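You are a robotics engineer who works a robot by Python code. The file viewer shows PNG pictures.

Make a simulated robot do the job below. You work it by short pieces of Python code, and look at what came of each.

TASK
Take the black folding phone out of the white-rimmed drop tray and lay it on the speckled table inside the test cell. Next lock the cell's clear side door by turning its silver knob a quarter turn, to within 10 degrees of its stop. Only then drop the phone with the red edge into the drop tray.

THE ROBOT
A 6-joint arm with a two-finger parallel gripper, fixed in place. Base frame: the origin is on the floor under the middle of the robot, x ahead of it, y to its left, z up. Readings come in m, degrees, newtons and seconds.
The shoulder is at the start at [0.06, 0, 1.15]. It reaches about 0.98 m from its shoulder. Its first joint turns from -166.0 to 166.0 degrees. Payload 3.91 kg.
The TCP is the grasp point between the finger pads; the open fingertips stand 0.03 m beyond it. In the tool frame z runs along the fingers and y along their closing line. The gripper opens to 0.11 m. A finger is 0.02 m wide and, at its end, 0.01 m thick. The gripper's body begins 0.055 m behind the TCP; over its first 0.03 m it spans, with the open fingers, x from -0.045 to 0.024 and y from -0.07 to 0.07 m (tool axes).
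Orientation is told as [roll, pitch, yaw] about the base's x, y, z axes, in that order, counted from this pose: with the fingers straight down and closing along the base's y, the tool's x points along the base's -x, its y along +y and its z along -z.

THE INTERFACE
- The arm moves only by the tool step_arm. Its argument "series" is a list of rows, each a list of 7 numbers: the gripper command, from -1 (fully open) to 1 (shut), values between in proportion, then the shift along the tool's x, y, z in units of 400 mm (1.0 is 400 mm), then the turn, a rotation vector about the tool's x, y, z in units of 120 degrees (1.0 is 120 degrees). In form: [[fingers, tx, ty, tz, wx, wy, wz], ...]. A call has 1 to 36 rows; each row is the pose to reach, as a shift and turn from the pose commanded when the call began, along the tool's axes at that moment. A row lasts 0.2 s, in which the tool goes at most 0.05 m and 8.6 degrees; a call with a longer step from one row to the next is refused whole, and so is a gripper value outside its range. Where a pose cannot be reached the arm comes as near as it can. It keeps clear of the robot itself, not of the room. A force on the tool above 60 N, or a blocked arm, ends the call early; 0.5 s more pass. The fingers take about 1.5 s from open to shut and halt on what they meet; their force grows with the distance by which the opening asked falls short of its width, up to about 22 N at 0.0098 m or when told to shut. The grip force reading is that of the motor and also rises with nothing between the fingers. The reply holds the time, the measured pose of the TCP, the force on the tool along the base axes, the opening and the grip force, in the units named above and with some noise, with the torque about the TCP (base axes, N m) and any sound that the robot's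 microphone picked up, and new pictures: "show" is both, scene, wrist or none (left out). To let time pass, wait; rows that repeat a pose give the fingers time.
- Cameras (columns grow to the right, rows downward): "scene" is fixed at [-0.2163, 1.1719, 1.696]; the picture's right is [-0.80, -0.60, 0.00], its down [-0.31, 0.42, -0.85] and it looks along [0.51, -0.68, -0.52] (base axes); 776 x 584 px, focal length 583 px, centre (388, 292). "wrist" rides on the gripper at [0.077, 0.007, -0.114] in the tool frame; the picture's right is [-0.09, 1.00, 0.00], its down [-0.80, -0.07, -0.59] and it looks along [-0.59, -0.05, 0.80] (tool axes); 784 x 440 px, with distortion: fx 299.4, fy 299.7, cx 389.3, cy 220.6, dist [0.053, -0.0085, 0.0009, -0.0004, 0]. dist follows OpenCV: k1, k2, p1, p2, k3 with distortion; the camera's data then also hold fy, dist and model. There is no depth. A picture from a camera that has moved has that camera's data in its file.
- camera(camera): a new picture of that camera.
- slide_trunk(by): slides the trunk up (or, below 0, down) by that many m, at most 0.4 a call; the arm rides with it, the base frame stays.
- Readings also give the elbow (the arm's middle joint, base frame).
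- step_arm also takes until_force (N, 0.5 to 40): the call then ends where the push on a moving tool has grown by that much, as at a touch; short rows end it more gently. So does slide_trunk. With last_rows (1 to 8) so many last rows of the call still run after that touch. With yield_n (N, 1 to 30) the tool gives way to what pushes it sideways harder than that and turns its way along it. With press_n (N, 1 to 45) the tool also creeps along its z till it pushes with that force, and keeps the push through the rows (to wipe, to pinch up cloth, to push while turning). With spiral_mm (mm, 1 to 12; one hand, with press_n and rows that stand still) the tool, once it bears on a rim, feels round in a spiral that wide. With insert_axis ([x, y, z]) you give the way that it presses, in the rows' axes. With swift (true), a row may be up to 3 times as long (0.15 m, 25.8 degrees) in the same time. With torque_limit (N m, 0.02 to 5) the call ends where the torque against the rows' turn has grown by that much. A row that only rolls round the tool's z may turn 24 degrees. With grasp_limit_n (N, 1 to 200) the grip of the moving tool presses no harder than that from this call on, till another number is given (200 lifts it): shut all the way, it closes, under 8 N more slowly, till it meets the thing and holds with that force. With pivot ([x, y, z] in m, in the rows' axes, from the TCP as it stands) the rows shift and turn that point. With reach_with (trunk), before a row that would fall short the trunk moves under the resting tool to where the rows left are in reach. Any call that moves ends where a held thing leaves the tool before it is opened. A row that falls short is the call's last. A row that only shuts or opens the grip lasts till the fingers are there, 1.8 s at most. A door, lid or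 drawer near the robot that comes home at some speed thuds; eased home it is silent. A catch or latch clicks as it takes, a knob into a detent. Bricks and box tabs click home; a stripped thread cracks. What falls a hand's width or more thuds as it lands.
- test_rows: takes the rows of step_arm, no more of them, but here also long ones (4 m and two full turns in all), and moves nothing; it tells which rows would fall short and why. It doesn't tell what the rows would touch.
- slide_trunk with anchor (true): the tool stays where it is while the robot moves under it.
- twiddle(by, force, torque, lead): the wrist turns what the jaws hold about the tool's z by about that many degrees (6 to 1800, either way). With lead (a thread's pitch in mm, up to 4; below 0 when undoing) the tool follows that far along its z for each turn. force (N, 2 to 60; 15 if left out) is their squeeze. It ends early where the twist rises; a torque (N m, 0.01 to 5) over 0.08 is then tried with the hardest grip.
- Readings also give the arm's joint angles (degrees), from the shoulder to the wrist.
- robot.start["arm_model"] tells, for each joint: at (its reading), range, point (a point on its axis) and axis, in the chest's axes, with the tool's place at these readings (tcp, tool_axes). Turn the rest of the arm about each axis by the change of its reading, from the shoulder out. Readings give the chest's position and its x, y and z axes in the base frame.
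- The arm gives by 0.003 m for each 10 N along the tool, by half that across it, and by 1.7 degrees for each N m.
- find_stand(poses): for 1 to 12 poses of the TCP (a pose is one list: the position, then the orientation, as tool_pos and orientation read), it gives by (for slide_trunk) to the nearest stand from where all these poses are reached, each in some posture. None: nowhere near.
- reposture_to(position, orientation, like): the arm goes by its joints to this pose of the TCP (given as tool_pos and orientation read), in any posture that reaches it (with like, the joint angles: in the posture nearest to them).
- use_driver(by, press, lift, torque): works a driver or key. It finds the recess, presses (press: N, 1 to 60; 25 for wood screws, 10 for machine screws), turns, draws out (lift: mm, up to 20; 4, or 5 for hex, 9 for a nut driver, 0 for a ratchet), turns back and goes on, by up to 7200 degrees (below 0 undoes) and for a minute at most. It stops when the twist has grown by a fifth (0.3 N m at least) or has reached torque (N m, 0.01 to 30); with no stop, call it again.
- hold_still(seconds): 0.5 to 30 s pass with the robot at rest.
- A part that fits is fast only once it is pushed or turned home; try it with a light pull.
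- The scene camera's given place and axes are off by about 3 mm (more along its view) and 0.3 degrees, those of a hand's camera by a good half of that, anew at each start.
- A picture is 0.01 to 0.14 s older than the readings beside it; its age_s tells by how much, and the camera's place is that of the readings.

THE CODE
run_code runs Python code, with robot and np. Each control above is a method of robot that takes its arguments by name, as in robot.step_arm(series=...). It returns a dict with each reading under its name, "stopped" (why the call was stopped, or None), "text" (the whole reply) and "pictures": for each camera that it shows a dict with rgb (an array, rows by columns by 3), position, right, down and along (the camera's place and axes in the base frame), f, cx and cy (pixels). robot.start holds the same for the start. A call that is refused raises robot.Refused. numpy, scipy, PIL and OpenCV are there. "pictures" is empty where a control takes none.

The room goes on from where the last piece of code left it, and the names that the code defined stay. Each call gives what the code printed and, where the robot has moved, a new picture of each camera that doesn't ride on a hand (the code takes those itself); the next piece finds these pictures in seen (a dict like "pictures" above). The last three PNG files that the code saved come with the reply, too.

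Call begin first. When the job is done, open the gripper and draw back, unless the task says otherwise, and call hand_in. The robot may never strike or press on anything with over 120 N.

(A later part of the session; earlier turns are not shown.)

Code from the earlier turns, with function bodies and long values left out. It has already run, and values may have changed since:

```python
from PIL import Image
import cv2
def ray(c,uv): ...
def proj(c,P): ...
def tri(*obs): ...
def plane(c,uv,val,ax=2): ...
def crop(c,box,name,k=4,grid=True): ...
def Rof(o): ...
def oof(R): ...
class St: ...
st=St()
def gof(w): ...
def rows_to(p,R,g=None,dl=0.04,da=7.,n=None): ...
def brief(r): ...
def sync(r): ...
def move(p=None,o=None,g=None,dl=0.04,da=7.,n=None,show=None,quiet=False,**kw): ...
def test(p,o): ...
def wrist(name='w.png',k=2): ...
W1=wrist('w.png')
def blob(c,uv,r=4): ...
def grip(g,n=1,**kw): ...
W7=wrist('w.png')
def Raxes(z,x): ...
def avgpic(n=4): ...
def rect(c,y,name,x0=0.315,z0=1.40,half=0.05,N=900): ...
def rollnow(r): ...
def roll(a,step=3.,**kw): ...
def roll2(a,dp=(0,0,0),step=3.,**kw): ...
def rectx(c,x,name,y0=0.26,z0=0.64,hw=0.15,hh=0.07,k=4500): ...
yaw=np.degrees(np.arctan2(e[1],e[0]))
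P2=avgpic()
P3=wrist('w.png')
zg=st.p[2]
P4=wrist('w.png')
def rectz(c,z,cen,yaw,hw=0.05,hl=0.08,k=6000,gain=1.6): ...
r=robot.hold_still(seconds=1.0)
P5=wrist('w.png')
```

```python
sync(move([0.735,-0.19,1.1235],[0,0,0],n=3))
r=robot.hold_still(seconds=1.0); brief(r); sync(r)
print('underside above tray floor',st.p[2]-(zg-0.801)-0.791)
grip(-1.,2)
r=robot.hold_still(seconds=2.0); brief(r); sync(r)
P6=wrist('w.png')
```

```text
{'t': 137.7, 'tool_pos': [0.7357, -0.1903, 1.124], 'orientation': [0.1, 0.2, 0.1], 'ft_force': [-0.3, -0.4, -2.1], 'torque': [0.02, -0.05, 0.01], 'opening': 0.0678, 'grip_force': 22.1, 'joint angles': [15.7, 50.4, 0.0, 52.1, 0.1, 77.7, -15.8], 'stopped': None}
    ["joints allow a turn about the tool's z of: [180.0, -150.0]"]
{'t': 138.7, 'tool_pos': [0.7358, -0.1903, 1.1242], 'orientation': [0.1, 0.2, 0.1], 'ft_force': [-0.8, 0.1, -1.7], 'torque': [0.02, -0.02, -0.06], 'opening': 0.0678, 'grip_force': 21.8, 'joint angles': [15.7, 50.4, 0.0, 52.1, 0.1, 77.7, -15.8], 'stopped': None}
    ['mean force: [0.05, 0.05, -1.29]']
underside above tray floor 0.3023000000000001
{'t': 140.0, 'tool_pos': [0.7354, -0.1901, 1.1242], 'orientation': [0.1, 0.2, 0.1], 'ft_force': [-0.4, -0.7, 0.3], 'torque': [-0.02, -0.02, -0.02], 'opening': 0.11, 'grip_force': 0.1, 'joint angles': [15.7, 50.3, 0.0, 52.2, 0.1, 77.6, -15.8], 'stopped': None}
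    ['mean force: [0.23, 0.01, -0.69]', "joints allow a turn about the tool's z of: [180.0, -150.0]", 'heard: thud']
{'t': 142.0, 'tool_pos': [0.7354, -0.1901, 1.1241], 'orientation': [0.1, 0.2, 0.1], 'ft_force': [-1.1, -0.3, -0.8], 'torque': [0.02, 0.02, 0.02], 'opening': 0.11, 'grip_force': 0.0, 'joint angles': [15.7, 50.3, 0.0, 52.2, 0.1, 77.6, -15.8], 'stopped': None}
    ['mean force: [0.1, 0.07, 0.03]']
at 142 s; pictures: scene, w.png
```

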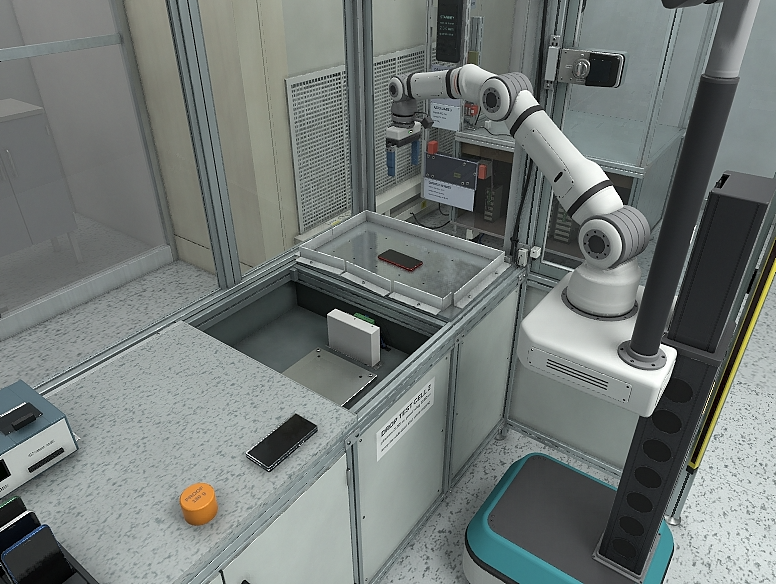

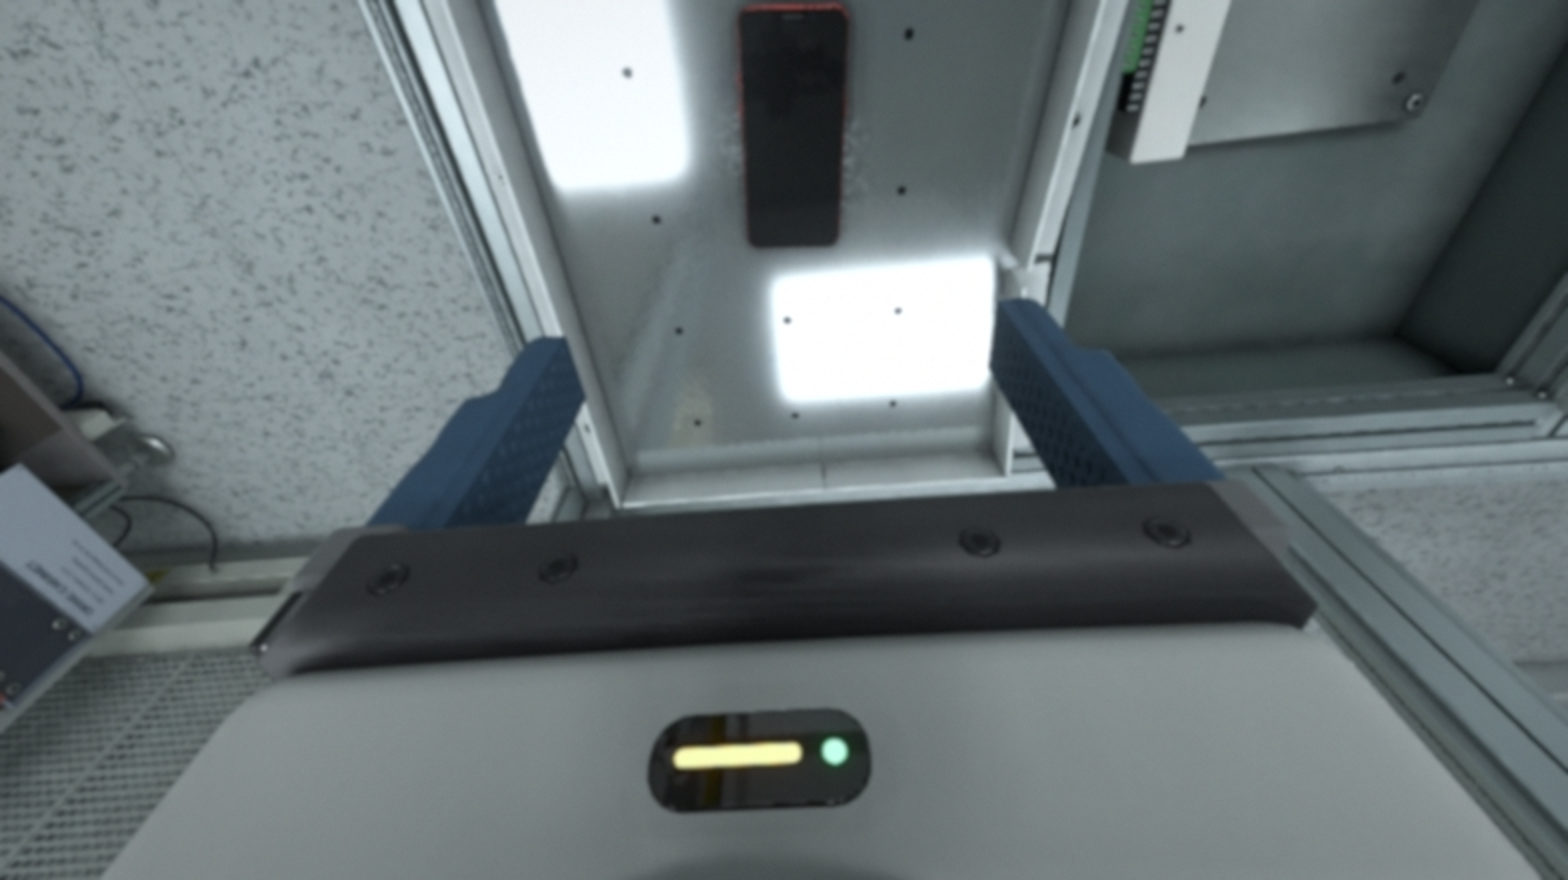

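```python
sync(move([0.50,0.10,1.25],[0,0,0]))
sync(move([0.33,0.19,1.45],[0,0,0]))
r=robot.hold_still(seconds=1.0); brief(r)
Sf=robot.camera(camera='scene')['pictures']['scene']
crop(Sf,(530,20,640,110),'a.png',8)
wrist('w.png');
```

```text
{'t': 144.5, 'tool_pos': [0.4961, 0.1008, 1.2499], 'orientation': [-0.1, -0.2, 0.1], 'ft_force': [0.2, -0.5, -0.1], 'torque': [0.03, 0.01, -0.02], 'opening': 0.11, 'grip_force': 0.0, 'joint angles': [-13.0, 6.8, 0.0, 102.2, -0.2, 70.8, 13.0], 'stopped': None}
    ["joints allow a turn about the tool's z of: [160.0, -180.0]"]
{'t': 146.3, 'tool_pos': [0.3332, 0.1893, 1.4497], 'orientation': [0.0, -0.2, 0.1], 'ft_force': [-0.2, -0.5, -0.9], 'torque': [-0.04, 0.03, 0.01], 'opening': 0.11, 'grip_force': 0.2, 'joint angles': [-34.9, -8.9, 0.0, 87.9, -0.2, 100.9, 34.8], 'stopped': None}
    ["joints allow a turn about the tool's z of: [130.0, -200.0]"]
{'t': 147.3, 'tool_pos': [0.3335, 0.1892, 1.4494], 'orientation': [0.0, -0.1, 0.0], 'ft_force': [0.7, -0.6, 0.5], 'torque': [-0.02, -0.02, -0.03], 'opening': 0.11, 'grip_force': 0.1, 'joint angles': [-34.8, -8.9, 0.0, 87.9, -0.1, 100.9, 34.6], 'stopped': None}
    ['mean force: [0.25, -0.28, 0.14]']
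at 147 s; pictures: scene, a.png, w.png
```

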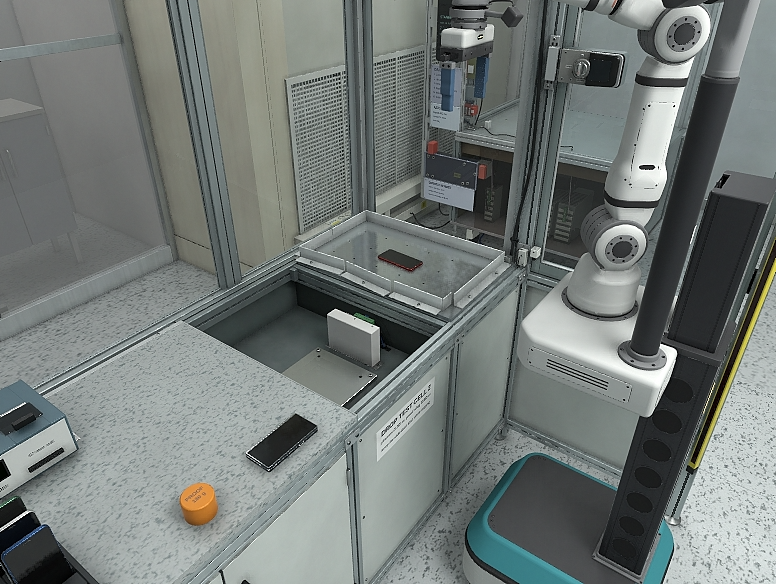

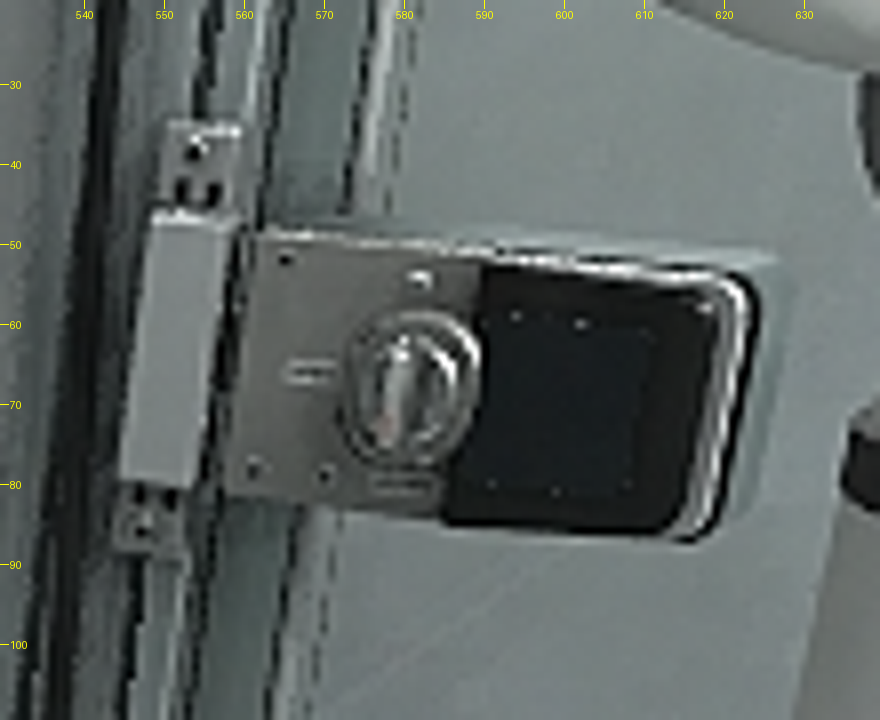

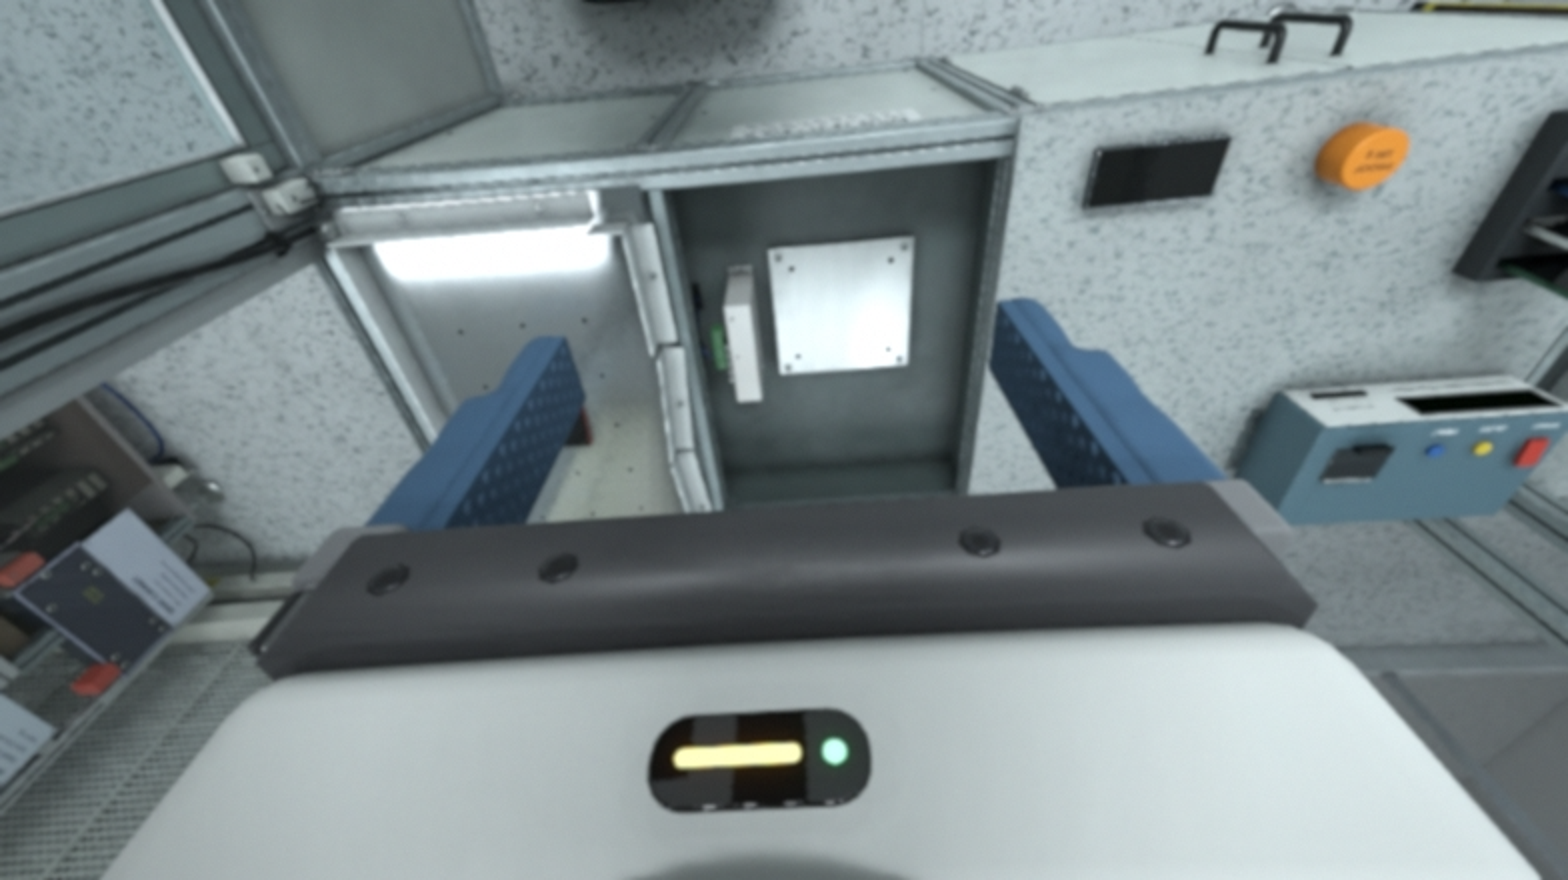

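Request:
hand_in()

```text
Handed in.
```

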